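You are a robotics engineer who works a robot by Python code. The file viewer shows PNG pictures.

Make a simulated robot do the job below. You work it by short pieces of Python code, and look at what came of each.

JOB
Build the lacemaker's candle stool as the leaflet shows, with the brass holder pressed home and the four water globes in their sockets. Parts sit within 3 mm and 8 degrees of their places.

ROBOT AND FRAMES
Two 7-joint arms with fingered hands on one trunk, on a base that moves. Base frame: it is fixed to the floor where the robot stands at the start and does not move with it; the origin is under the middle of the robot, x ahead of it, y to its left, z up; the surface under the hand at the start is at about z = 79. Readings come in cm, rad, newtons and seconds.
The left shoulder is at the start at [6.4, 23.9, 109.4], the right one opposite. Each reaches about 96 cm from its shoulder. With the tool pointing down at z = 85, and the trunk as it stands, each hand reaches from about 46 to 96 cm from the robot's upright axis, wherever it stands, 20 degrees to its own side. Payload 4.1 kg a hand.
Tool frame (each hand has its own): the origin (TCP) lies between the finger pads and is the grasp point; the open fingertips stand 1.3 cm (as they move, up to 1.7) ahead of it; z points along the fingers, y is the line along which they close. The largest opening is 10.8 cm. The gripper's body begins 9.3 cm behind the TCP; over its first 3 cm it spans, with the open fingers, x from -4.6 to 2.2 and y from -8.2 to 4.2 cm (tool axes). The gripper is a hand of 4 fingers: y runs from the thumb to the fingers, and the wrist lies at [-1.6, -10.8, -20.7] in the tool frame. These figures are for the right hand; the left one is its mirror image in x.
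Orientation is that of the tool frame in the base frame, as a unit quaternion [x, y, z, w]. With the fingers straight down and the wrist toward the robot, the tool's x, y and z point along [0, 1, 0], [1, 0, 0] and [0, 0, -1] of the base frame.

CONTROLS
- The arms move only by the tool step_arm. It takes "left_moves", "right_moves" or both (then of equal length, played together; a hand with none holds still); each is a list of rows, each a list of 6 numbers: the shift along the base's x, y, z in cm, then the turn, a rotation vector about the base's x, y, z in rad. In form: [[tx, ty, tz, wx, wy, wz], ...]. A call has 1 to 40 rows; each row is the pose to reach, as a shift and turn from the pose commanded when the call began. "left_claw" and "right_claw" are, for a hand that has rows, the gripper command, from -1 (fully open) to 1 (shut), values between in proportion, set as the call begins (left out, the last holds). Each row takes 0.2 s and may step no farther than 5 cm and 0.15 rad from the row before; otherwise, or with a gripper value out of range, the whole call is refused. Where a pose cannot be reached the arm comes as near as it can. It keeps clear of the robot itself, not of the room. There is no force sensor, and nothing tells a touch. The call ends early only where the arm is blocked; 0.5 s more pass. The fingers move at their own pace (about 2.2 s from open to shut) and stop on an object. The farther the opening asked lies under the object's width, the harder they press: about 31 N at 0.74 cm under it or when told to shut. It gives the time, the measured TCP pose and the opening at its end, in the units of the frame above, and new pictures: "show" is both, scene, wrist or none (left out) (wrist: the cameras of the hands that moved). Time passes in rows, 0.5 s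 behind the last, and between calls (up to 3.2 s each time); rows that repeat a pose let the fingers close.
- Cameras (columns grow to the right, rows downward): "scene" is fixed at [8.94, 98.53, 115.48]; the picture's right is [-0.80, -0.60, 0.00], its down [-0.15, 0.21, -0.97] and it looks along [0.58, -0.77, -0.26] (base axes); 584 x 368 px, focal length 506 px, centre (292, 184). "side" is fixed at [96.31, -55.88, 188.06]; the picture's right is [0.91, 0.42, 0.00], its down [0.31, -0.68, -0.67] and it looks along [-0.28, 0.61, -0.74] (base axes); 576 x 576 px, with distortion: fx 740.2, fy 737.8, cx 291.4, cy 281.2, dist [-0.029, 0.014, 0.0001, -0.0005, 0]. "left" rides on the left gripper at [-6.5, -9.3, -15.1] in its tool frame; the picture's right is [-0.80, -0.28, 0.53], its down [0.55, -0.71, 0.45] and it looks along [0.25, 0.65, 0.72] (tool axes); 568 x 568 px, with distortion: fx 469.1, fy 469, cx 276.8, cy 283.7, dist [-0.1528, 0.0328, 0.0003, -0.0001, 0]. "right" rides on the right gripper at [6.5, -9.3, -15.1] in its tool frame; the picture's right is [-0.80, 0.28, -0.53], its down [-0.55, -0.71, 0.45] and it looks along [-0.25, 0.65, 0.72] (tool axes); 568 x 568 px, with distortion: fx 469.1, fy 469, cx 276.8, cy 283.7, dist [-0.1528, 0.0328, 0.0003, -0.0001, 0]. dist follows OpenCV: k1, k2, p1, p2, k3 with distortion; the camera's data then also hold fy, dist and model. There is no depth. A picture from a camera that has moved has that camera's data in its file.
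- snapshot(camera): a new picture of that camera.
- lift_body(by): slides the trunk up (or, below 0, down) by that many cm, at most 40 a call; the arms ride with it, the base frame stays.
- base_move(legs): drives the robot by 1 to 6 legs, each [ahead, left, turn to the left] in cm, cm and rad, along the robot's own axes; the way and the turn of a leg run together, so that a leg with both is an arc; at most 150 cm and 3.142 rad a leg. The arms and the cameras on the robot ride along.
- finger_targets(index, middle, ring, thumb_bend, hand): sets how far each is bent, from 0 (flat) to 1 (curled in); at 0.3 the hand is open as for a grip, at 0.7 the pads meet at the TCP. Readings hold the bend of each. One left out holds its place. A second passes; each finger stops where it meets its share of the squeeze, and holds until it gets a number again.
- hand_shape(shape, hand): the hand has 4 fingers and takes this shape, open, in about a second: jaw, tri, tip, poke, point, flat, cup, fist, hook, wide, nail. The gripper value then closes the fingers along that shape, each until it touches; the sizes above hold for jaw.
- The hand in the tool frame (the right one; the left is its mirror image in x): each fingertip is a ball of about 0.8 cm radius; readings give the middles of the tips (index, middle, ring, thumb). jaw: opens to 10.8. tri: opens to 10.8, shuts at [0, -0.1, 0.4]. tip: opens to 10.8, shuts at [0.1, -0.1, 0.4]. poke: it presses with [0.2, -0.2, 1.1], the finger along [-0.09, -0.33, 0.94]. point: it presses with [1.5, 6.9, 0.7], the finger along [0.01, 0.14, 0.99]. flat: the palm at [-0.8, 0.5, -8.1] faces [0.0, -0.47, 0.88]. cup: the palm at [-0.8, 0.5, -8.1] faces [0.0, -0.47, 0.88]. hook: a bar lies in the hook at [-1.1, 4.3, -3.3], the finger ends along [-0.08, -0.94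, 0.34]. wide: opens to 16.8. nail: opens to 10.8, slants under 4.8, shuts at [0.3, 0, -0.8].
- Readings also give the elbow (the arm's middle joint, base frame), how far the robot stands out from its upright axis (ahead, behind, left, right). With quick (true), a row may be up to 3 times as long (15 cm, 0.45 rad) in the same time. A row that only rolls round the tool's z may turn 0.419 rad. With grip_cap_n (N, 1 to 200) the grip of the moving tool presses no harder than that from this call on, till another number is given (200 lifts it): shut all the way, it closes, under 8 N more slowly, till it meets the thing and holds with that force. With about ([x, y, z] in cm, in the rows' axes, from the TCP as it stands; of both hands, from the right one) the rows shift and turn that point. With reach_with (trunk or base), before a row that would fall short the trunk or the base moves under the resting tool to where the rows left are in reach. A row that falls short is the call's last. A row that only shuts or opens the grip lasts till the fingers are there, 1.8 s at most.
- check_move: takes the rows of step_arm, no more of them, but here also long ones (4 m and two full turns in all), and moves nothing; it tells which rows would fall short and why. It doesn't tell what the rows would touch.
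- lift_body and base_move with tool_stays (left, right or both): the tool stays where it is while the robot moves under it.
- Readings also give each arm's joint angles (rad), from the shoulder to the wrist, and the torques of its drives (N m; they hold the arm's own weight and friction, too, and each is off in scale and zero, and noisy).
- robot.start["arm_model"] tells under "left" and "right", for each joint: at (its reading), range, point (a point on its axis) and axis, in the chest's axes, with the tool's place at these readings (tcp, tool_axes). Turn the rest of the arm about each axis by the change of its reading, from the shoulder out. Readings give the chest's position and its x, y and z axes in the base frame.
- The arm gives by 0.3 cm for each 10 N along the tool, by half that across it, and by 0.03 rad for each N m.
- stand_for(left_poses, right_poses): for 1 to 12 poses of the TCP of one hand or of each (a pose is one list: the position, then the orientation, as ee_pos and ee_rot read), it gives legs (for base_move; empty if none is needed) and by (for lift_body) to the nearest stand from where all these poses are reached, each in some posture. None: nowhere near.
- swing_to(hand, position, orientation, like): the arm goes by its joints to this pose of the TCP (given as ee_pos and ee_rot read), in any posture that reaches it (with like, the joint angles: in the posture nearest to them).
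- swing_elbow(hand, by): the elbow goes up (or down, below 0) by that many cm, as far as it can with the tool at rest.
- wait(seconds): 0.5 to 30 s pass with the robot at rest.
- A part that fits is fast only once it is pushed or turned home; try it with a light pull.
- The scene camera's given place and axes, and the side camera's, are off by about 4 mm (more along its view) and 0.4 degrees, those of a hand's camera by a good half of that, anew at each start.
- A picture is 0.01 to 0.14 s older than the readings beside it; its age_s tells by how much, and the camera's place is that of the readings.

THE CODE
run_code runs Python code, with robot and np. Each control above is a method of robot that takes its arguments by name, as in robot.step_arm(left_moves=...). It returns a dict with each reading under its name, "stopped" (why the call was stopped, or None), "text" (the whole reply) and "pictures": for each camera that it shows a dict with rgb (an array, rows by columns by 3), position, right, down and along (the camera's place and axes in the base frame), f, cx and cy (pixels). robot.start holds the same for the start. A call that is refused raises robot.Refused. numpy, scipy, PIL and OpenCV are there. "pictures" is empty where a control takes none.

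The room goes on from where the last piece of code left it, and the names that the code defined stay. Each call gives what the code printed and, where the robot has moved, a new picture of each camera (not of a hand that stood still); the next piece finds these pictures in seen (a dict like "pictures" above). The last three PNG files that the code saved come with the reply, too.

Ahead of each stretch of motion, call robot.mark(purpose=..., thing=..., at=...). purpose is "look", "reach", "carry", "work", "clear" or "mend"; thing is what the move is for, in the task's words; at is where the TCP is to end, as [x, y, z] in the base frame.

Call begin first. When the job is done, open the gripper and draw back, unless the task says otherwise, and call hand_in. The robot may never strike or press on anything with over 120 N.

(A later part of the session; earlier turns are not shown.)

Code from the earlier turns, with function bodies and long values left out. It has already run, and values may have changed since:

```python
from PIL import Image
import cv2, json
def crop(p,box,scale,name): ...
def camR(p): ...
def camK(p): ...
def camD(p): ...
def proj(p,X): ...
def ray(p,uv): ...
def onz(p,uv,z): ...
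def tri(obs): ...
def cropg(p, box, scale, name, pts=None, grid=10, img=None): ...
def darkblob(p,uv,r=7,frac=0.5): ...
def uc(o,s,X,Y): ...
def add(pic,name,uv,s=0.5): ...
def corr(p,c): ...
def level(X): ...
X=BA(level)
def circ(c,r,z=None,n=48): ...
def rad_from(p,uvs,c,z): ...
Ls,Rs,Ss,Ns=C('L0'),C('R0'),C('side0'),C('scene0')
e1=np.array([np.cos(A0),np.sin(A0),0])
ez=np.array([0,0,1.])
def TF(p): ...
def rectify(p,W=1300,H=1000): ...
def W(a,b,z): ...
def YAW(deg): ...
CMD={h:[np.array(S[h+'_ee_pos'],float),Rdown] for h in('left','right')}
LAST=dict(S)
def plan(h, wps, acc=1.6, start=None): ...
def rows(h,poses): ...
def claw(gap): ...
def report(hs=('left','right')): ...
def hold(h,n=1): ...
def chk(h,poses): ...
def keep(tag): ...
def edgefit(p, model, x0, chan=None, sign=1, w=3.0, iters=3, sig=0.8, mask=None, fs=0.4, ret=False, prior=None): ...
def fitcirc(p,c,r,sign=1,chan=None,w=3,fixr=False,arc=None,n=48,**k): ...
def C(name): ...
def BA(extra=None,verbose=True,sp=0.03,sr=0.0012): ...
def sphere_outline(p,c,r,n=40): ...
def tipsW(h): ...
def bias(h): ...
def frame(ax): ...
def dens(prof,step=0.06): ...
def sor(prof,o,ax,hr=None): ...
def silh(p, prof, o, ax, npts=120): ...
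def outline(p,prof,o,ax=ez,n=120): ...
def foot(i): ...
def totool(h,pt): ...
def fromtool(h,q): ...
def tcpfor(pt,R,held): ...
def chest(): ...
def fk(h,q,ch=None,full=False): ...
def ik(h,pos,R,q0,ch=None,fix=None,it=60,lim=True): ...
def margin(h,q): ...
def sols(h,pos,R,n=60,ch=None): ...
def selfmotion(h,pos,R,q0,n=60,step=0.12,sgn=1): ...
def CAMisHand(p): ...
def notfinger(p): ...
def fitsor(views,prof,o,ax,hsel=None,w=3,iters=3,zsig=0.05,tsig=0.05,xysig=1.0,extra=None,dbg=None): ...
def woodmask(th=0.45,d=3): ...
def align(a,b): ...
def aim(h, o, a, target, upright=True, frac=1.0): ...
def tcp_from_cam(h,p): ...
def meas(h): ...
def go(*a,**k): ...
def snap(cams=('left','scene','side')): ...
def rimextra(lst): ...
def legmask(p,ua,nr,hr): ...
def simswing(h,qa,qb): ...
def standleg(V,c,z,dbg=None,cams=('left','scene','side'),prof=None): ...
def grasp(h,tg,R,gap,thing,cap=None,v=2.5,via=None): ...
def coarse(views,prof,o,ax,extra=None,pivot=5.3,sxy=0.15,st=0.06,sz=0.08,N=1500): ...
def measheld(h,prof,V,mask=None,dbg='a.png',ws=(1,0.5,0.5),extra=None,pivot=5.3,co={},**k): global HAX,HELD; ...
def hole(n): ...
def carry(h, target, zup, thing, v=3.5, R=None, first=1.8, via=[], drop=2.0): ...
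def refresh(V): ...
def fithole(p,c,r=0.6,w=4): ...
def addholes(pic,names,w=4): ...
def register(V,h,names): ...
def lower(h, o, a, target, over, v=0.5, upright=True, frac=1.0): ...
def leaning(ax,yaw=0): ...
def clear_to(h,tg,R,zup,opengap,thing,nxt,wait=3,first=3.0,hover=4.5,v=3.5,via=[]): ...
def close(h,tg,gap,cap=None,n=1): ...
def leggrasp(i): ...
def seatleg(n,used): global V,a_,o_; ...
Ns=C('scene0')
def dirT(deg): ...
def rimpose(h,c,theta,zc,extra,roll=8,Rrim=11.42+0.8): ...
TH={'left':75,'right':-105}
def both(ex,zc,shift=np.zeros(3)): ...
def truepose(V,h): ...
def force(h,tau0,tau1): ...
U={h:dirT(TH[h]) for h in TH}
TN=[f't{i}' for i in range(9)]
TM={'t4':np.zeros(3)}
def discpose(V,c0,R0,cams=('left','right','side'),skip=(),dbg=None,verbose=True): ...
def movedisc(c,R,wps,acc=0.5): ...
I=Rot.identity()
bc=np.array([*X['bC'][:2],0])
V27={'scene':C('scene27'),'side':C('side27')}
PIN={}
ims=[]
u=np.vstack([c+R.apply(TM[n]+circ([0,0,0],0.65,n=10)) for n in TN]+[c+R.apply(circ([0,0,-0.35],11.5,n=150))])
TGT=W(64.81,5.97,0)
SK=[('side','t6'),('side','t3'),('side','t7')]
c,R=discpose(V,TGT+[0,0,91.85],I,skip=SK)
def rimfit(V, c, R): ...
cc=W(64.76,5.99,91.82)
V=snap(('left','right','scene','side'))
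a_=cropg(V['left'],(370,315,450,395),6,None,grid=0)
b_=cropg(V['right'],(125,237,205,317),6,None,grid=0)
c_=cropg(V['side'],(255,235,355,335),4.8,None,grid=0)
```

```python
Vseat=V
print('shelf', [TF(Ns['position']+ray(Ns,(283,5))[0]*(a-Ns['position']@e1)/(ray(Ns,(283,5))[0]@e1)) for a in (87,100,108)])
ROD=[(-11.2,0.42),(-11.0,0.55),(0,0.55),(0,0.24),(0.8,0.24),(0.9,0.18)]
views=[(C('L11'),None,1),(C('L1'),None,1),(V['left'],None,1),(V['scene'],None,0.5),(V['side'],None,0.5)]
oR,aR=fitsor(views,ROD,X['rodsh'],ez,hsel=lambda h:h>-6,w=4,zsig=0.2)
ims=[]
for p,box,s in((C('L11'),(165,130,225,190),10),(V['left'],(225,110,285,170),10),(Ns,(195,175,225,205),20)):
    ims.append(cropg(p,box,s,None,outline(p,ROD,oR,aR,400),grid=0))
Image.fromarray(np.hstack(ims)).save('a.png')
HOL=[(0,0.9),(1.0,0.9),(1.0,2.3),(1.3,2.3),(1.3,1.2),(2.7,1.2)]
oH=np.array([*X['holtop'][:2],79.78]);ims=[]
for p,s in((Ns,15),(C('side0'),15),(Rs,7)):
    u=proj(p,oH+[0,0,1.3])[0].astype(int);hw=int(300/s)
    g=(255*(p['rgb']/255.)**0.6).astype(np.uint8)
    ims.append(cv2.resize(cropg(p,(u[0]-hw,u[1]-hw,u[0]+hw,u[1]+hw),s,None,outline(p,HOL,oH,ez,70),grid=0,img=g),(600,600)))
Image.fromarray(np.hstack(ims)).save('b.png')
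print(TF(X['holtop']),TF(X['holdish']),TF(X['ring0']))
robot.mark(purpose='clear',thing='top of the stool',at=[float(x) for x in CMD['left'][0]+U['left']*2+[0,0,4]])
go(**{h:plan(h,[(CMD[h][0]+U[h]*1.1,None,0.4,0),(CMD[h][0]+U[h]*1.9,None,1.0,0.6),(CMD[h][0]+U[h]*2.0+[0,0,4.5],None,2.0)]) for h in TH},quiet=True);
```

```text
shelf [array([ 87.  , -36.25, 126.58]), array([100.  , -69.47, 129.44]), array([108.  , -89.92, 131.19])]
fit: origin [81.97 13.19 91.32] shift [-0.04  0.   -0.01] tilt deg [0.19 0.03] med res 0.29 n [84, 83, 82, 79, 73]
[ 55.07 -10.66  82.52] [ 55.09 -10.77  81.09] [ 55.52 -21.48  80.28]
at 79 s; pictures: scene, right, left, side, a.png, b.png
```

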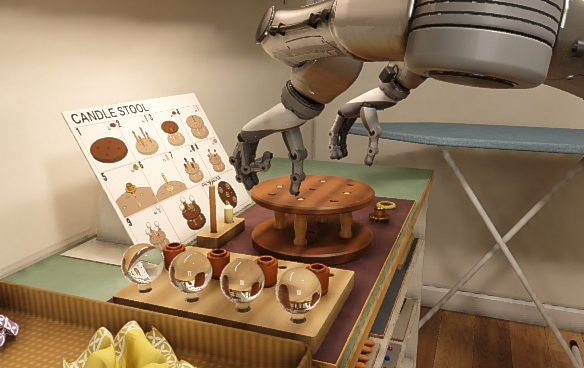

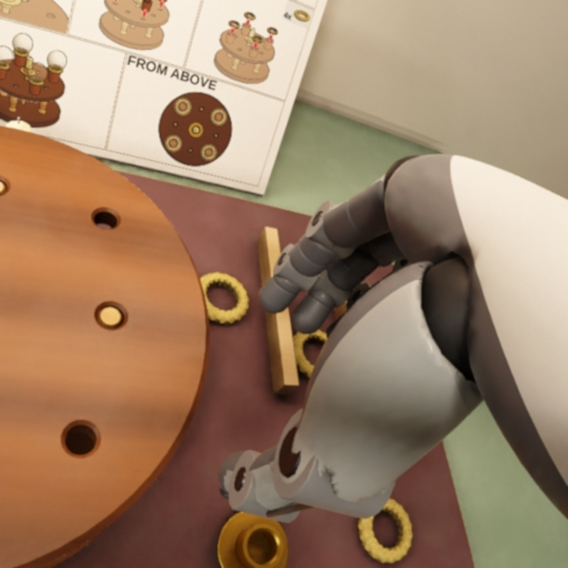

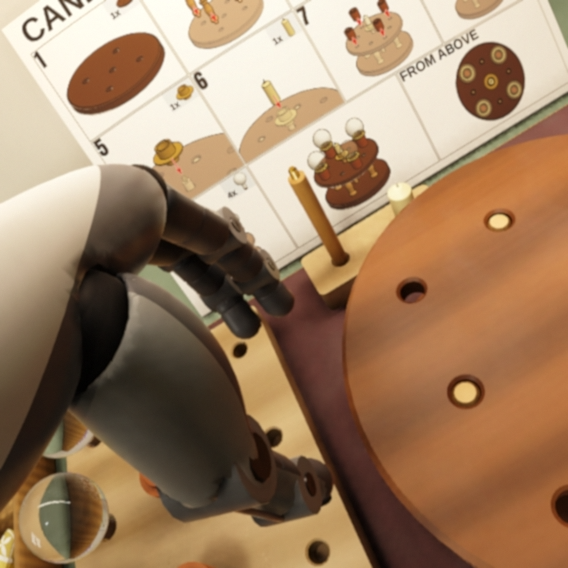

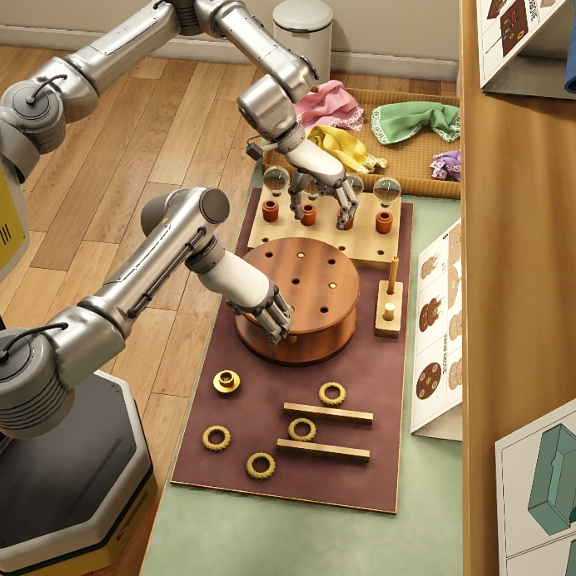

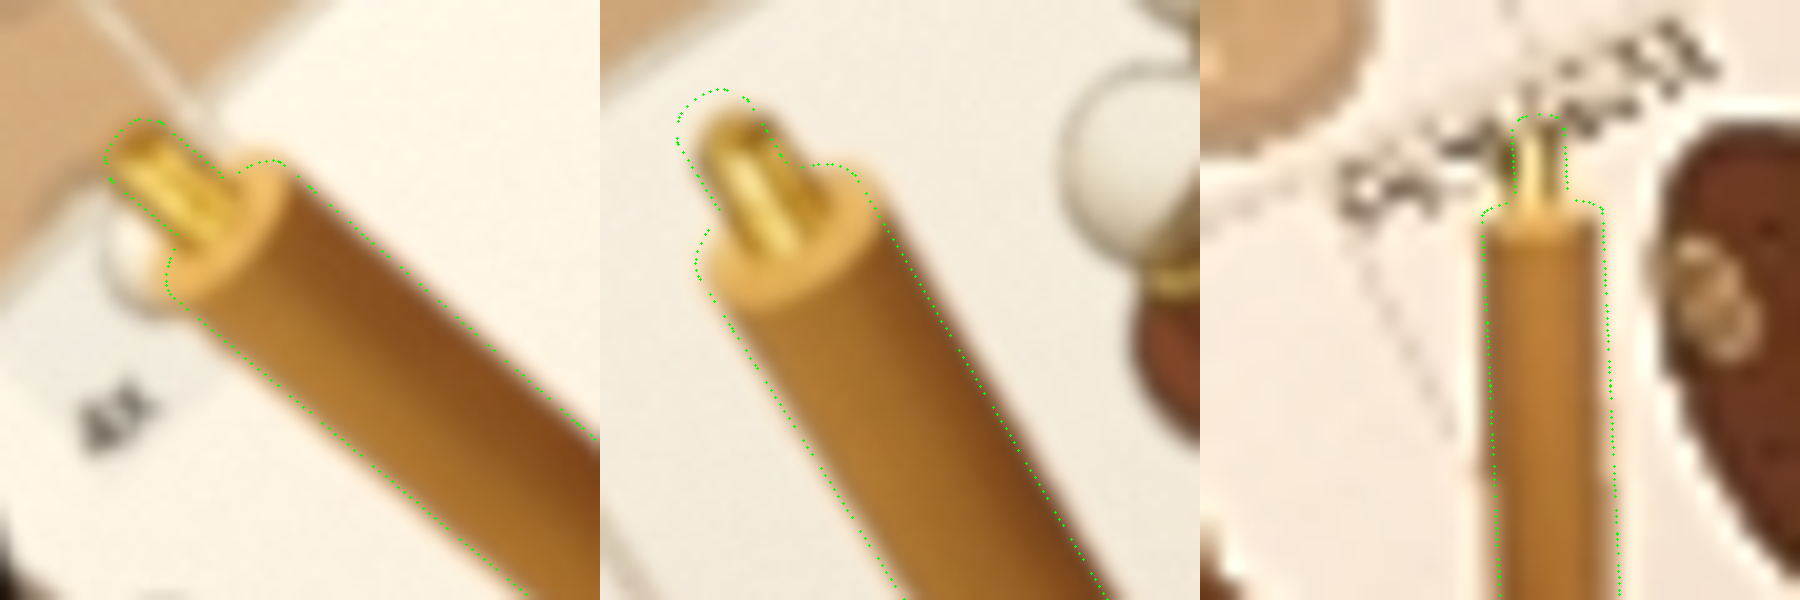

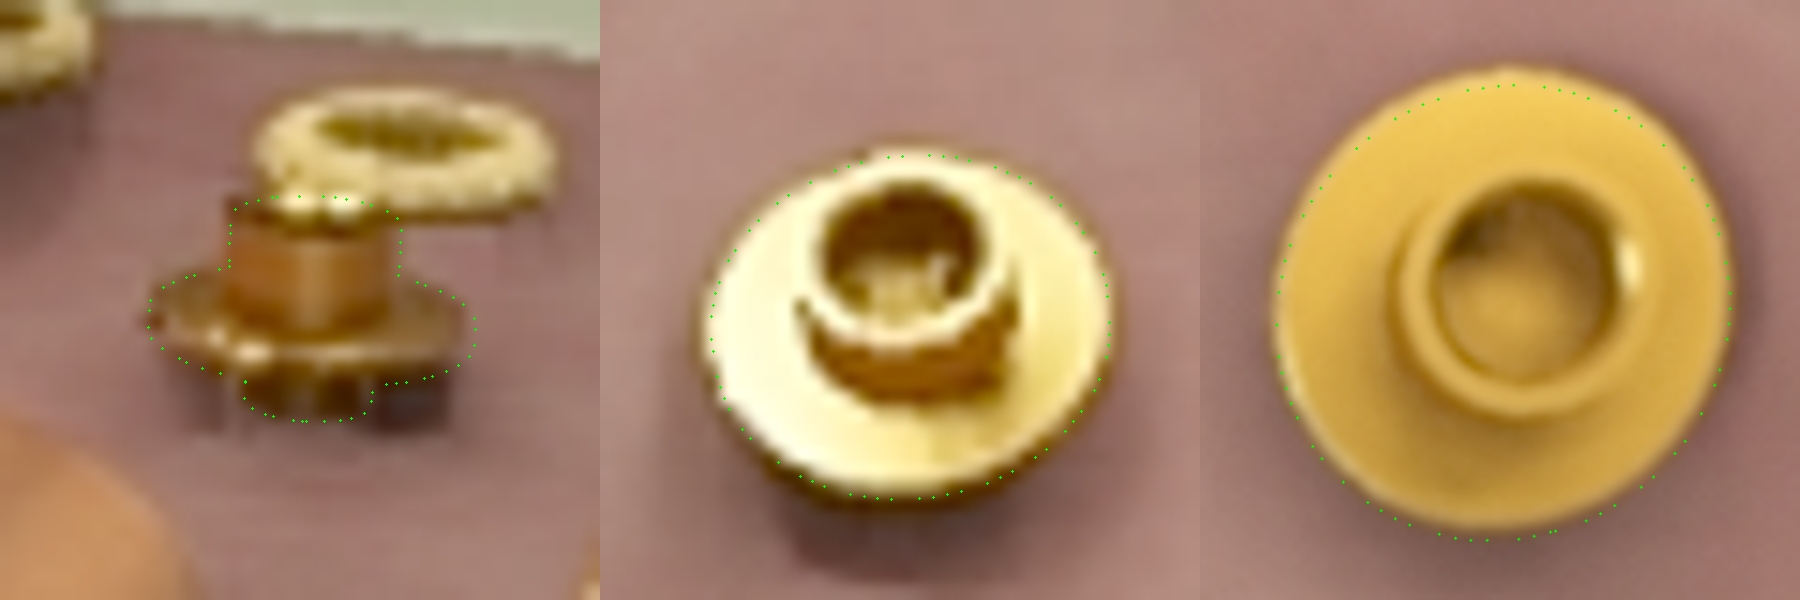

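```python
V=snap(('left','right','scene','side'));Vtop=V
robot.mark(purpose='reach',thing='centre rod',at=[float(x) for x in oR-[0,0,0.3]])
r=robot.hand_shape(shape='tri',hand='right');LAST.update(r)
RAX=np.array([0.04,0.06,-1]);RAX/=np.linalg.norm(RAX)
Rr=leaning(RAX);tgR=oR+[0,0,-0.62]-Rr.apply([-0.02,0.22,0.38])
HAXR=np.array([-0.03,0.05,-1]);HAXR/=np.linalg.norm(HAXR);Rh=leaning(HAXR)
go(left=plan('left',[(tgR+[0,0,4.5],Rr,3,2),(tgR+[0,0,1.5],None,2),(tgR,None,1.0)]),right=plan('right',[(W(55.1,-10.7,93.0),Rh,2.0,2),(W(55.1,-10.7,86.5),None,1.5)]),lgap=3.6,rgap=4.6)
V=snap(('left','right','scene','side'))
o,a=fitsor([(V['left'],lambda p,ua,nr,hr:ua[:,0]>322,1),(V['scene'],lambda p,ua,nr,hr:hr[:,0]<-2,0.5)],ROD,oR,ez,hsel=lambda h:h>-8.5,w=5,zsig=0.03,tsig=0.003,dbg='a.png')
print('rod in tool',totool('left',o-[0,0,0.62]))
```

```text
t 82.9 rows 13
left table [81.7  13.12 90.93] err [-0.03 -0.08 -0.14] rot err deg [-0.11  0.34 -0.09] gap 3.68
   tips [[-0.83, 2.56, 0.33], [0.99, 2.68, 0.42], [2.68, -0.69, -5.98], [0.19, -2.66, 0.35]] torq [24.6, 10.88, 9.92, -0.67, 0.39, -0.44, -0.02]
right table [ 54.85 -10.58  86.47] err [-0.25  0.12 -0.03] rot err deg [ 0.09  0.07 -0.1 ] gap 4.43
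   tips [[0.86, 3.07, 0.53], [-0.89, 3.03, 0.44], [-2.71, -0.69, -5.97], [-0.28, -3.13, 0.35]] torq [22.69, 8.18, 9.03, -0.44, -0.29, -0.18, 0.14]
fit: origin [81.94 13.25 91.32] shift [-0.03  0.05  0.  ] tilt deg [0. 0.] med res 0.1 n [42, 70]
rod in tool [0.02 0.25 0.38]
at 83 s; pictures: scene, right, left, side, a.png
```

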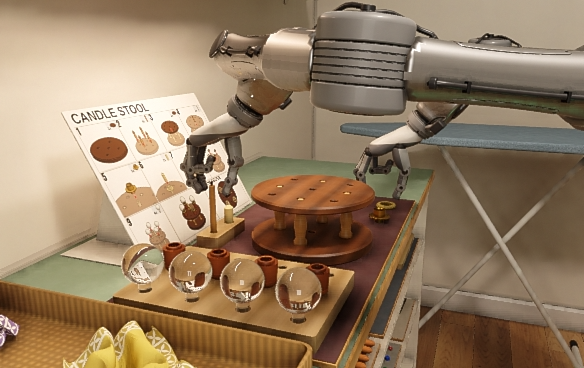

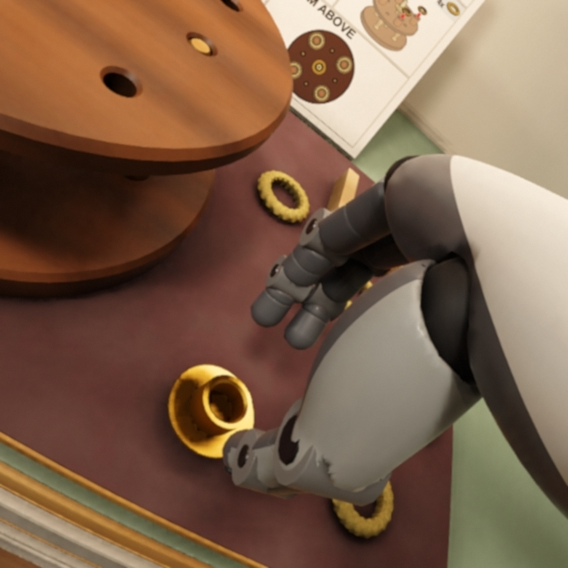

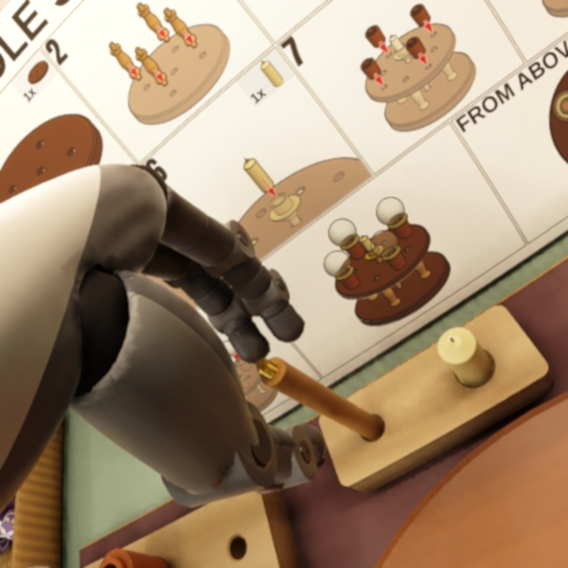

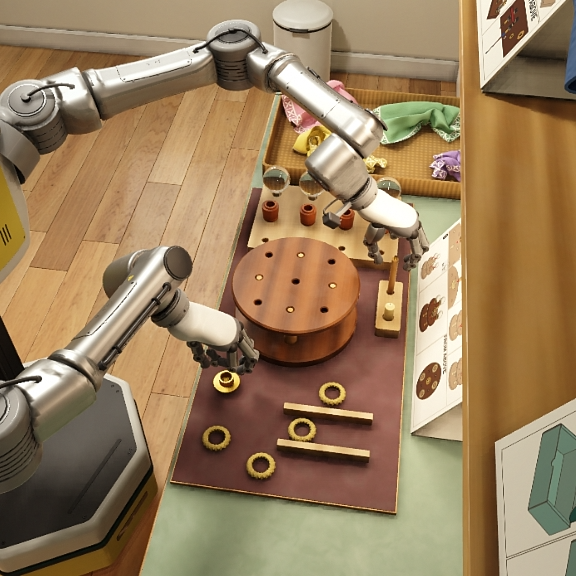

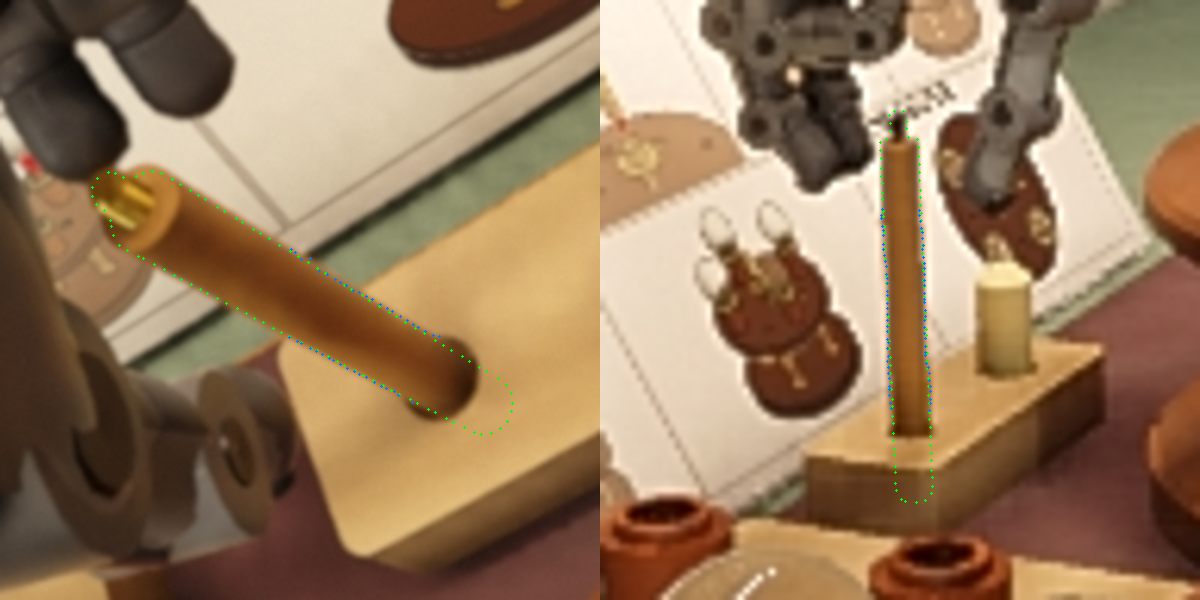

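```python
go(left=hold('left',1),lgap=0.25,cap=14)
V=snap();HELD=totool('left',o);HAX=meas('left')[1].inv().apply(ez)
def rodmask(p,ua,nr,hr):
    if CAMisHand(p): return ((ua[:,0]>324)&(hr[:,0]<-1))|((hr[:,0]>-0.01)&(ua[:,1]<385))
    return hr[:,0]<-2.2 if p['f']<600 else hr[:,0]<-4
rodex=rimextra([(0,0.55,-60,120)])
o_,a_=measheld('left',ROD,V,mask=lambda p,u,n,hr:rodmask(p,u,n,hr)&(hr[:,0]>-8.5),extra=rodex,pivot=-0.6,co=dict(sxy=0.1,st=0.02,sz=0.03),zsig=0.05)
```

```text
t 84.8 rows 1
left table [81.7  13.12 90.94] err [-0.03 -0.08 -0.13] rot err deg [-0.11  0.34 -0.09] gap 0.73
   tips [[-0.88, 0.81, 0.38], [1.02, 0.68, 0.27], [2.68, -0.86, -6.09], [-0.12, -1.15, 0.12]] torq [24.02, 10.13, 9.87, -0.82, 0.34, -0.49, -0.05]
fit: origin [81.72 13.21 91.41] shift [-0.02 -0.02  0.02] tilt deg [-0.86 -0.65] med res 0.15 n [78, 68, 47]
in tool [-0.    0.07 -0.33] [ 0.03  0.04 -1.  ]
at 85 s; pictures: scene, left, side, a.png
```

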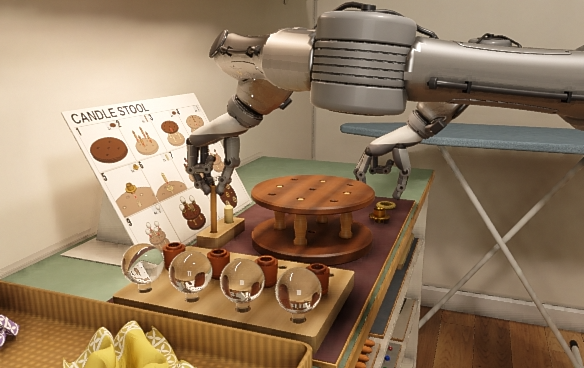

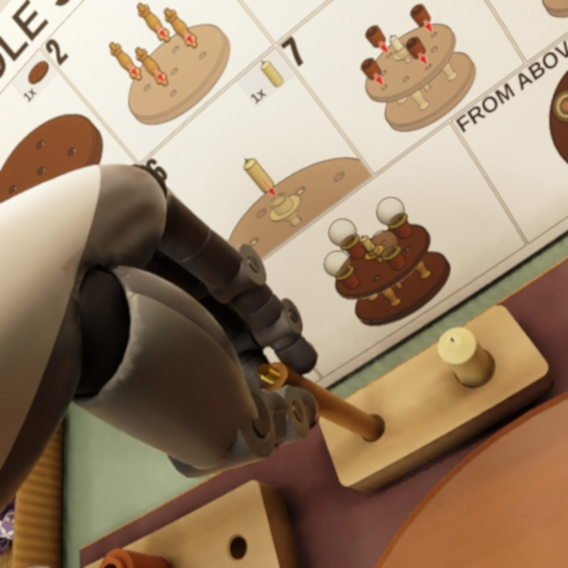

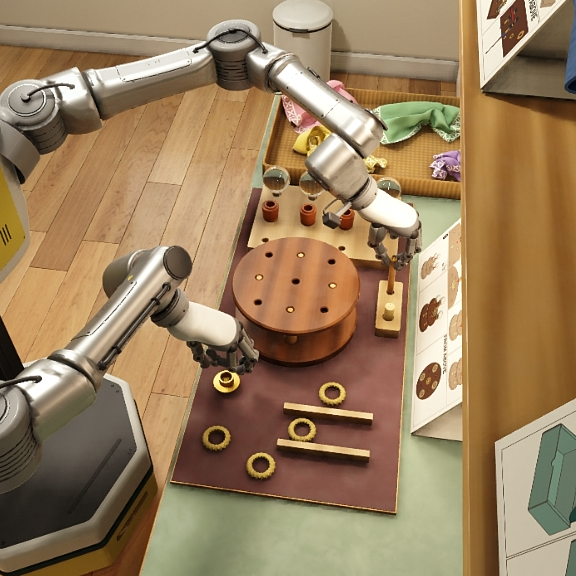

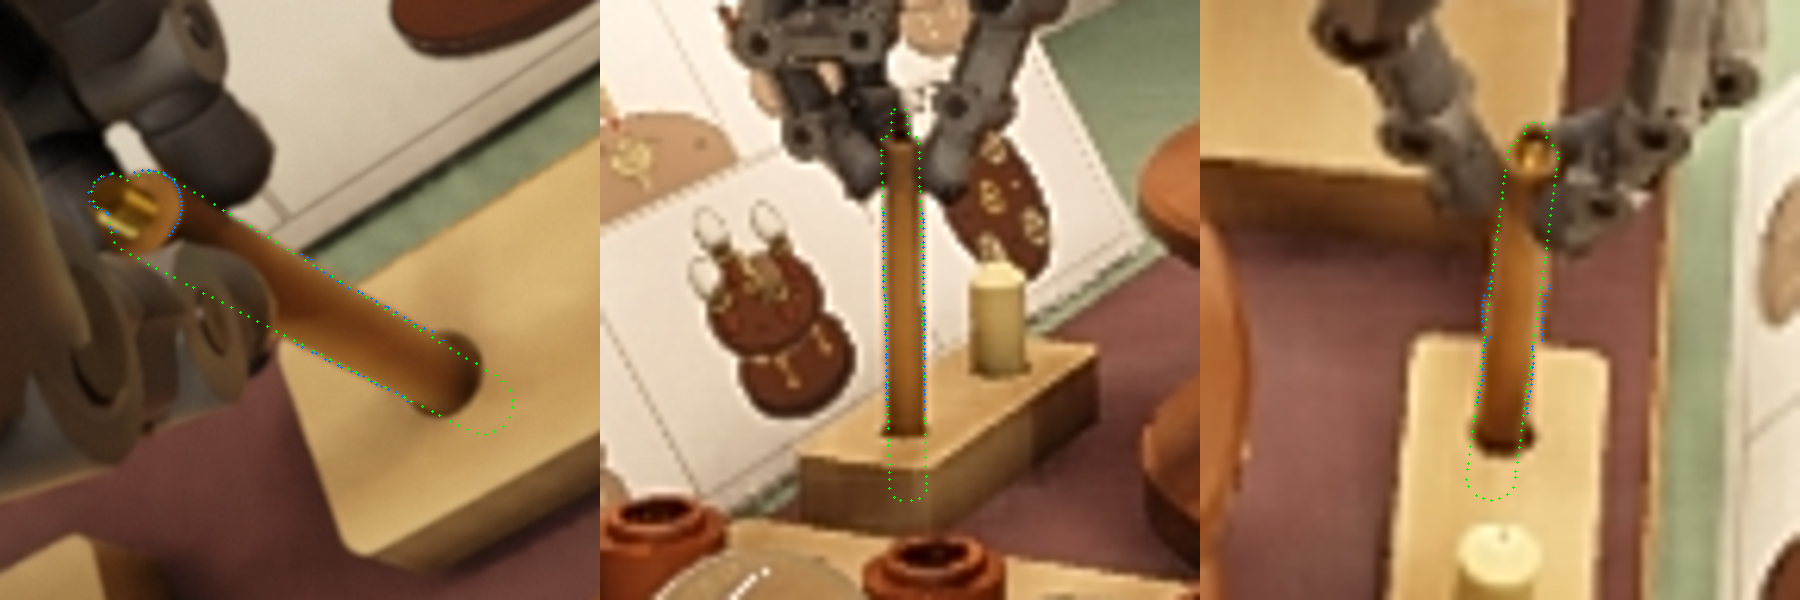

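```python
PINS=[(c_,n) for c_ in('left','right','side') for n in('t1','t3','t5','t7')]
cT,RT=discpose(dict(left=Vseat['left'],right=Vseat['right'],side=V['side']),W(64.75,6.03,90.3),I,skip=PINS)
cT,RT=discpose(dict(left=Vtop['left'],right=Vtop['right'],side=V['side']),W(64.75,6.03,90.3),I,skip=PINS)
rimfit(V,cT,RT)
for n in TN: X['s'+n[1]]=W(64.75,6.01,90.30)+TM[n]
ZT=90.40
carry('left',np.array([*X['s4'][:2],102.7]),103.2,'centre rod',first=2.8,v=3.0,drop=10.5)
V=snap()
```

```text
disc [64.76  5.94 90.39] rot deg [-0.11  0.17 -0.04] rms 0.41 cam offs [[-0.08, -0.11, 0.04], [-0.02, 0.02, 0.0]]
   [('l', 't0', 0.6), ('l', 't2', 0.59), ('r', 't6', 0.6), ('r', 't8', 0.58), ('s', 't0', 0.63), ('s', 't2', 0.63), ('s', 't4', 0.67), ('s', 't6', 0.64), ('s', 't8', 0.62)]
disc [64.77  5.96 90.38] rot deg [-0.01  0.22 -0.  ] rms 0.31 cam offs [[0.03, 0.01, -0.01], [0.02, 0.09, -0.01]]
   [('l', 't2', 0.59), ('r', 't6', 0.59), ('r', 't8', 0.57), ('s', 't0', 0.63), ('s', 't2', 0.63), ('s', 't4', 0.67), ('s', 't6', 0.64), ('s', 't8', 0.62)]
fit: origin [64.73  6.07 90.32] shift [-0.04  0.11 -0.05] tilt deg [0.02 0.09] med res 0.2 n [63, 73]
at 88 s; pictures: scene, left, side, a.png
```

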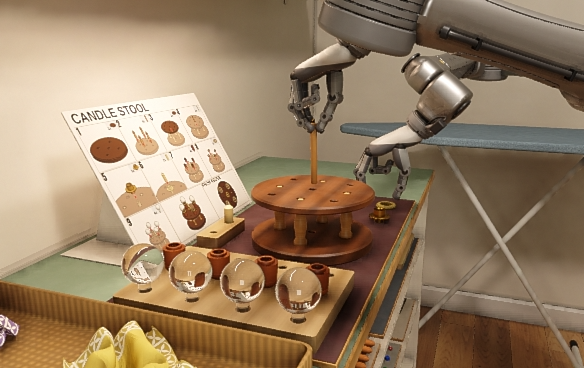

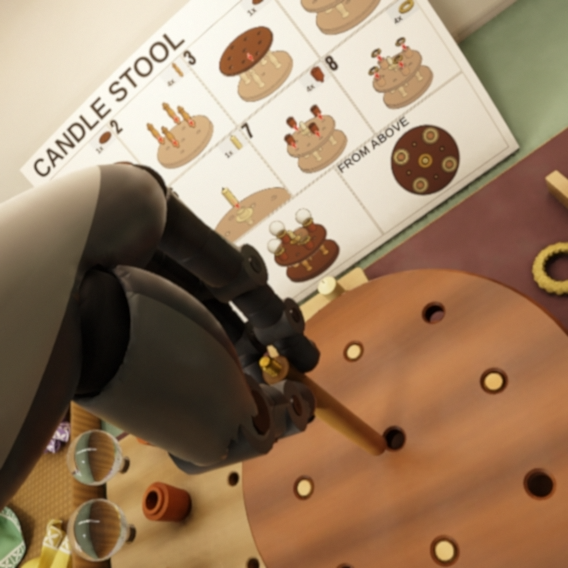

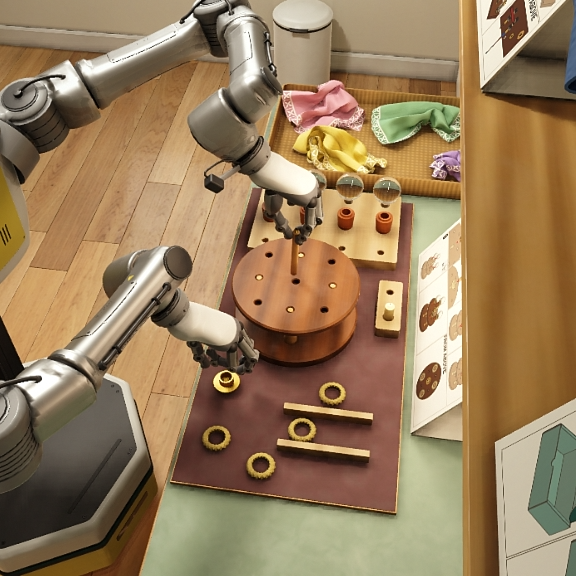

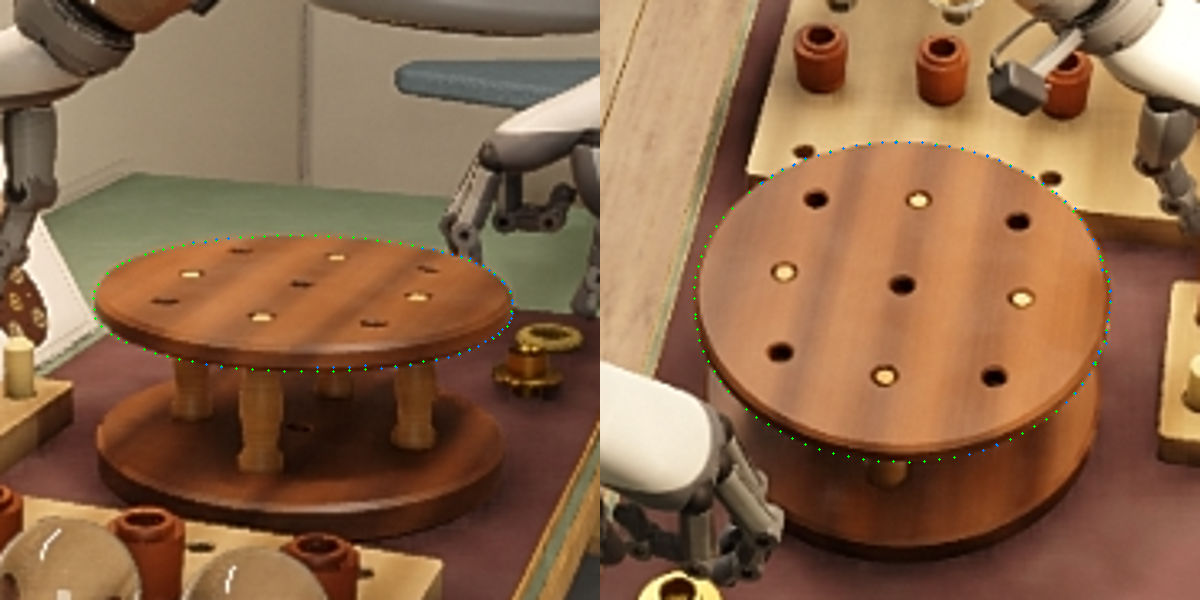

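```python
for n in TN: X['s'+n[1]]=W(64.76,5.98,90.35)+TM[n]
ZT=90.44
register(V,'left',['s0','s2','s4','s6','s8'])
def rodprof(L): return [(-L,0.45),(-L+0.12,0.55),(0,0.55),(0,0.24),(0.8,0.24),(0.9,0.18)]
o_,a_=measheld('left',ROD,V,mask=lambda p,u,n,hr:rodmask(p,u,n,hr)&(hr[:,0]>-10),extra=rodex,pivot=-0.6,co=dict(sxy=0.1,st=0.04,sz=0.05),zsig=0.1)
ims=[]
for cam,s in(('left',8),('scene',20),('side',20)):
    p=V[cam];u=proj(p,o_-11*a_)[0].astype(int);hw=int(300/s)
    pts=np.vstack([sor(None,o_,a_,np.c_[np.full(30,-L),np.full(30,.55),np.linspace(0,6.28,30)]) for L in(10.5,11,11.5)]+[circ(X['s4'],0.6)])
    ims.append(cv2.resize(cropg(p,(u[0]-hw,u[1]-hw,u[0]+hw,u[1]+hw),s,None,proj(p,pts),grid=0),(600,600)))
Image.fromarray(np.hstack(ims)).save('b.png')
print('end off hole',TF(o_-11*a_-X['s4']))
```

```text
registered on ['s4', 's6', 's8'] [-0.04  0.   -0.01] [-0.01  0.02 -0.01] res 0.5
fit: origin [ 64.61   5.76 103.03] shift [-0.19 -0.12  0.24] tilt deg [ 1.45 -4.3 ] med res 0.14 n [103, 84, 60]
in tool [-0.23  0.06 -0.73] [-0.04  0.06 -1.  ]
end off hole [-0.43  0.61  1.72]
at 88 s; pictures: a.png, b.png
```

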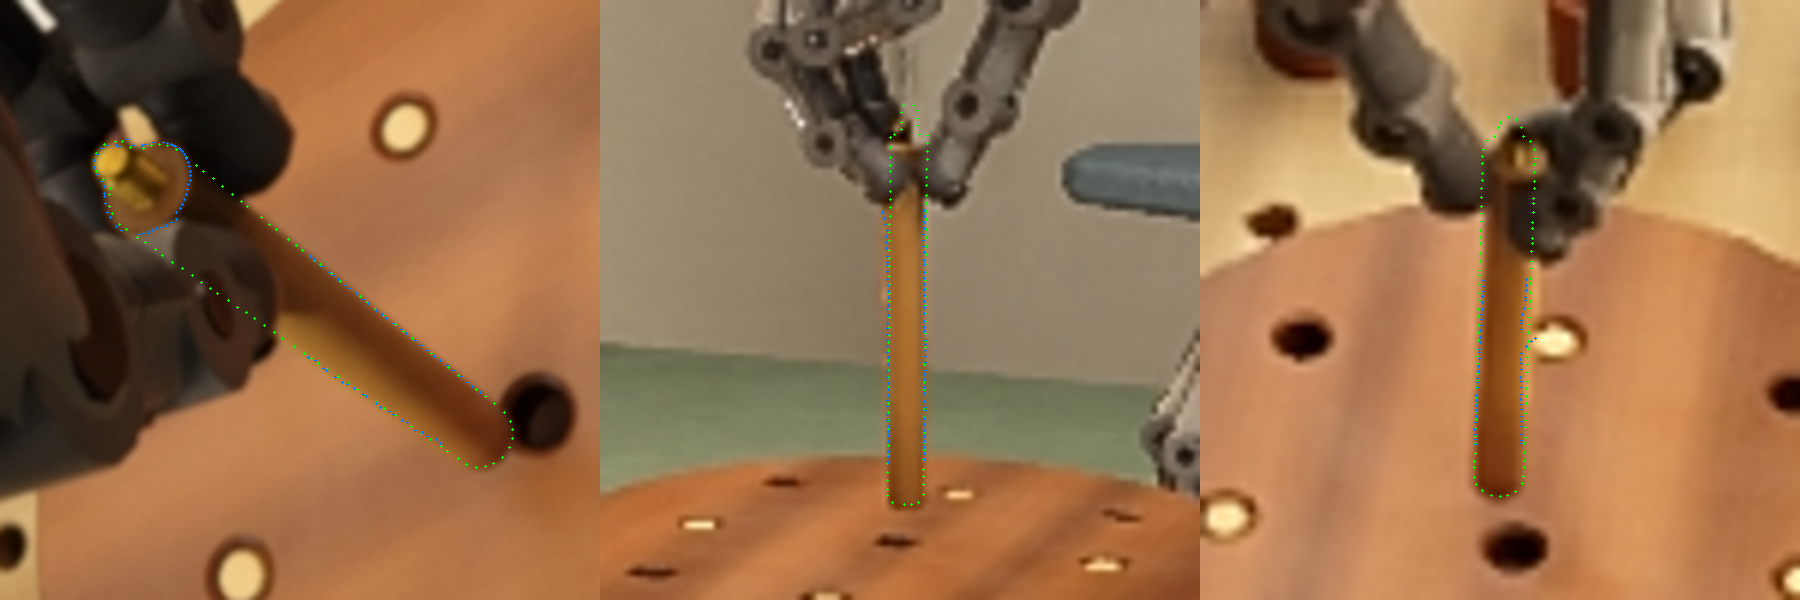

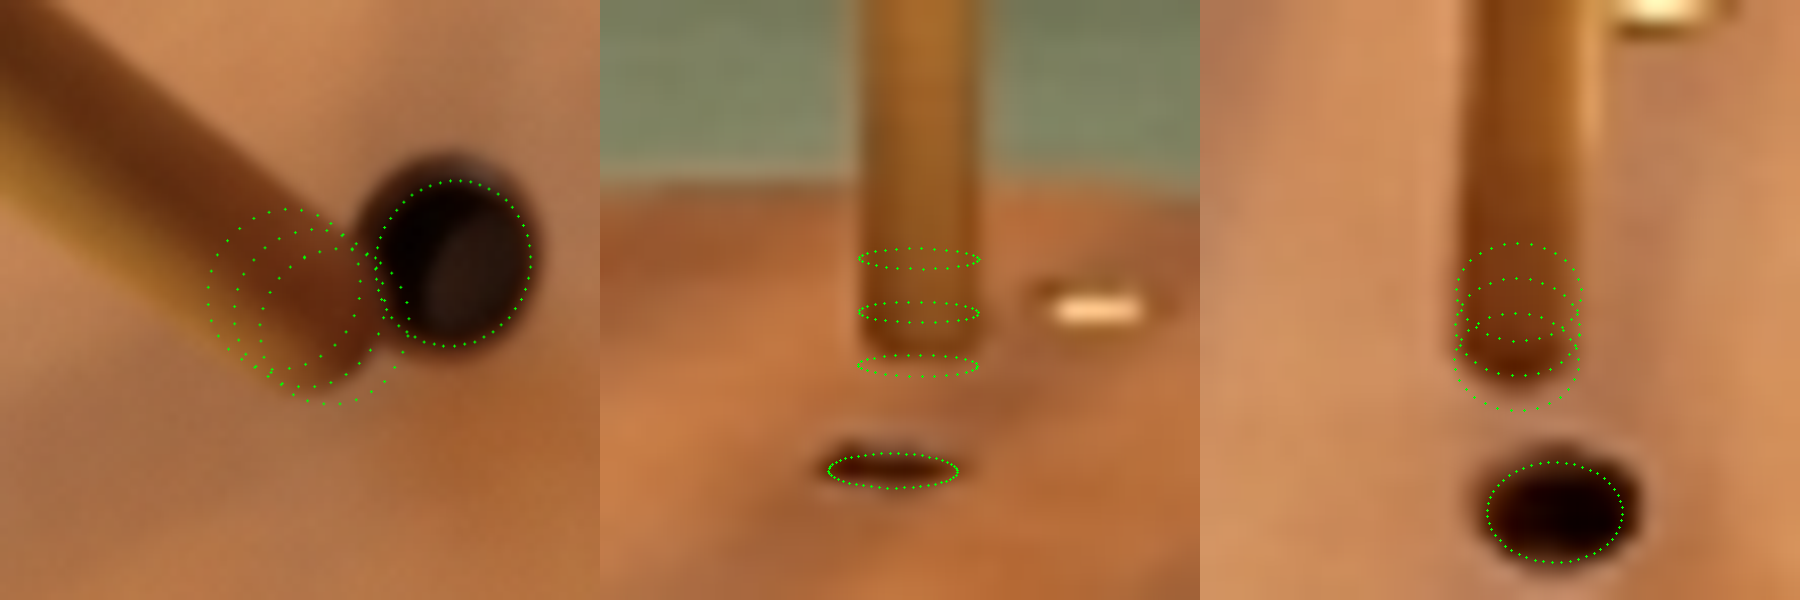

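```python
ROD=rodprof(11.1)
def rodmask2(p,ua,nr,hr):
    if CAMisHand(p): return ((ua[:,0]>324)&(hr[:,0]<-1))|((np.abs(hr[:,0])<1e-9)&(np.abs(hr[:,1]-0.551)<1e-6)&(ua[:,1]<378))
    return hr[:,0]<-2.2 if p['f']<600 else hr[:,0]<-4
rodex=rimextra([(0,0.551,-40,120)])
o_,a_=measheld('left',ROD,V,mask=rodmask2,extra=rodex,pivot=-8,co=dict(sxy=0.05,st=0.012,sz=0.1),zsig=0.2,dbg='b.png')
tp,tr_=aim('left',o_,a_,np.array([*X['s4'][:2],ZT+11.1+0.45]))
go(left=plan('left',[(tp,tr_,0.7)]),quiet=True)
V=snap();register(V,'left',['s0','s2','s6','s8'])
o_,a_=measheld('left',ROD,V,mask=rodmask2,extra=rodex,pivot=-0.6,co=dict(sxy=0.08,st=0.02,sz=0.1),zsig=0.2)
print('end off hole',TF(o_-11.1*a_-X['s4']))
```

```text
fit: origin [ 64.69   5.79 102.94] shift [ 0.04  0.04 -0.01] tilt deg [ 2.04 -4.14] med res 0.1 n [86, 101, 81]
in tool [-0.2   0.14 -0.64] [-0.04  0.07 -1.  ]
registered on ['s6', 's8'] [-0.06 -0.05  0.  ] [-0.04  0.04  0.01] res 0.5
fit: origin [ 64.77   5.93 102.05] shift [0.03 0.02 0.02] tilt deg [-0.8  -0.39] med res 0.15 n [83, 99, 78]
in tool [-0.21  0.15 -0.57] [-0.05  0.05 -1.  ]
end off hole [0.16 0.02 0.6 ]
at 89 s; pictures: scene, left, side, b.png, a.png
```

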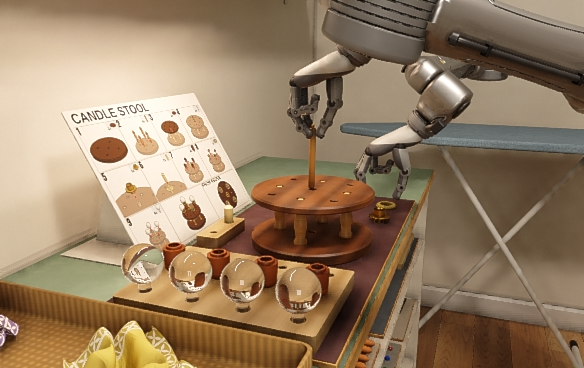

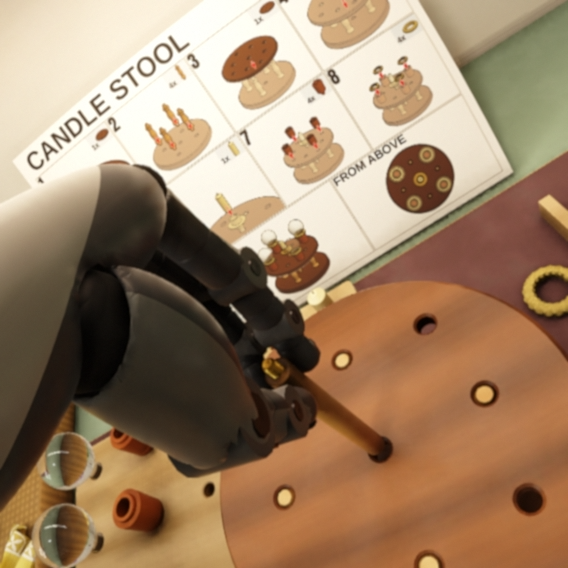

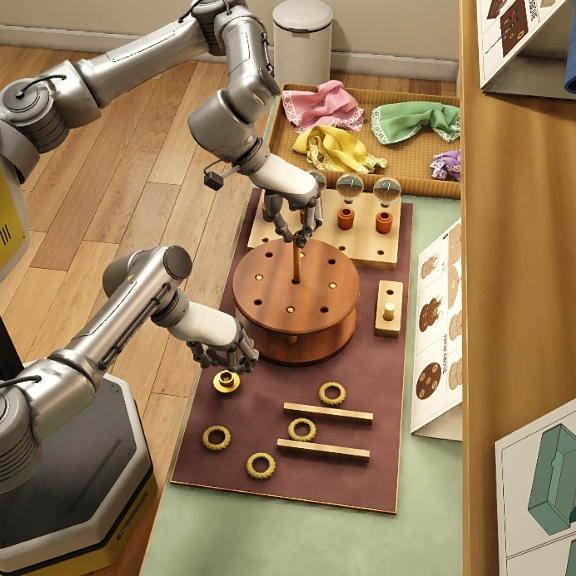

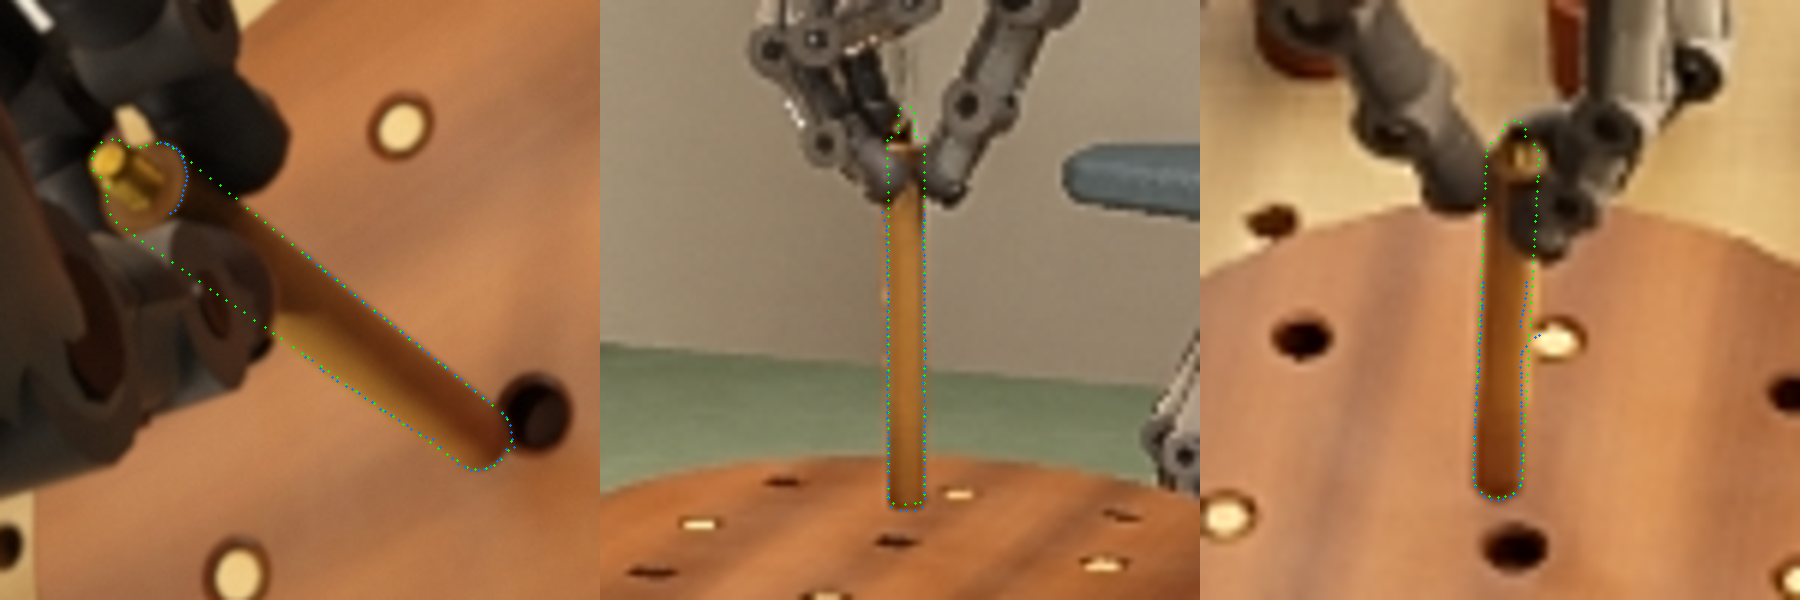

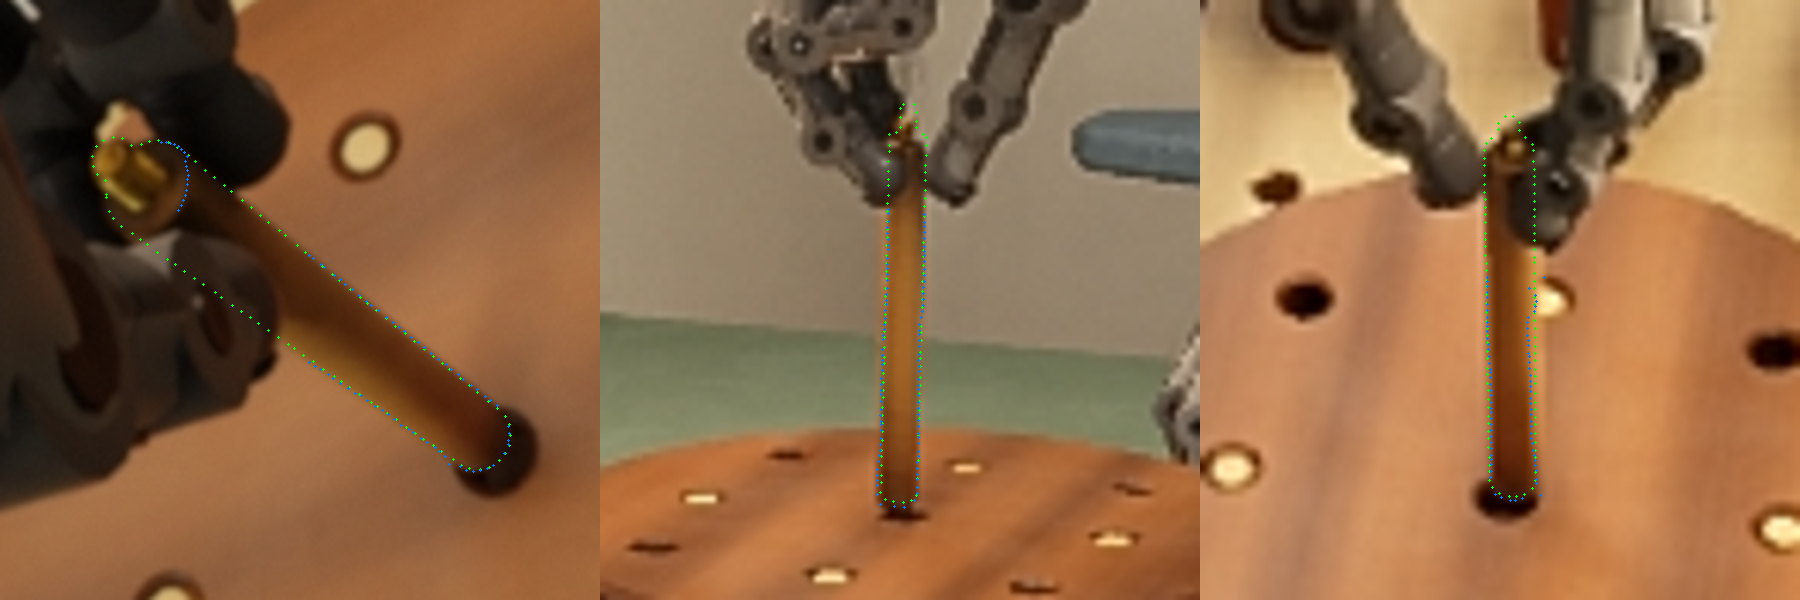

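```python
tp,tr_=aim('left',o_,a_,np.array([*X['s4'][:2],93.75]))
dz=o_[2]-93.75
go(left=plan('left',[(tp+[0,0,dz-0.25],tr_,0.3,0.1),(tp+[0,0,dz-2.0],None,0.5,0),(tp,None,1.0)]))
V=snap();register(V,'left',['s0','s2','s6','s8'])
def rodmask3(p,ua,nr,hr):
    if CAMisHand(p): return ((ua[:,0]>318)&(hr[:,0]<-1)&(hr[:,0]>-2.8))|((np.abs(hr[:,0])<1e-9)&(np.abs(hr[:,1]-0.551)<1e-6)&(ua[:,1]<378))
    return (((hr[:,0]<-2)&(hr[:,0]>-3))|(hr[:,0]<-8.5)) if p['f']<600 else ((hr[:,0]<-2)&(hr[:,0]>-3))
o_,a_=measheld('left',ROD,V,mask=rodmask3,extra=rodex,pivot=-0.6,co=dict(sxy=0.05,st=0.01,sz=0.1),zsig=0.2)
print('end off hole',TF(o_-11.1*a_-hole('bC')))
p=V['scene'];g=(255*(p['rgb']/255.)**0.5).astype(np.uint8)
cropg(p,(285,205,335,245),20,'b.png',proj(p,circ(X['bC'],0.6)),img=g);
```

```text
t 92.1 rows 12
left table [64.69  6.1  93.22] err [-0.08 -0.11  0.12] rot err deg [ 0.09 -0.14 -0.23] gap 0.26
   tips [[-0.97, 0.75, 0.47], [0.93, 0.68, 0.46], [2.73, -0.58, -6.6], [-0.09, -1.2, 0.29]] torq [19.67, 8.47, 8.62, -0.93, 0.28, 0.03, -0.05]
registered on ['s6', 's8'] [-0.   -0.06  0.1 ] [-0.01  0.02  0.02] res 0.5
fit: origin [64.83  6.   93.61] shift [-0.03  0.03 -0.03] tilt deg [-1.33 -2.96] med res 0.13 n [13, 34, 8]
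in tool [-0.26  0.19 -0.35] [-0.1   0.03 -0.99]
end off hole [0.31 0.56 0.47]
at 92 s; pictures: scene, left, side, a.png, b.png
```

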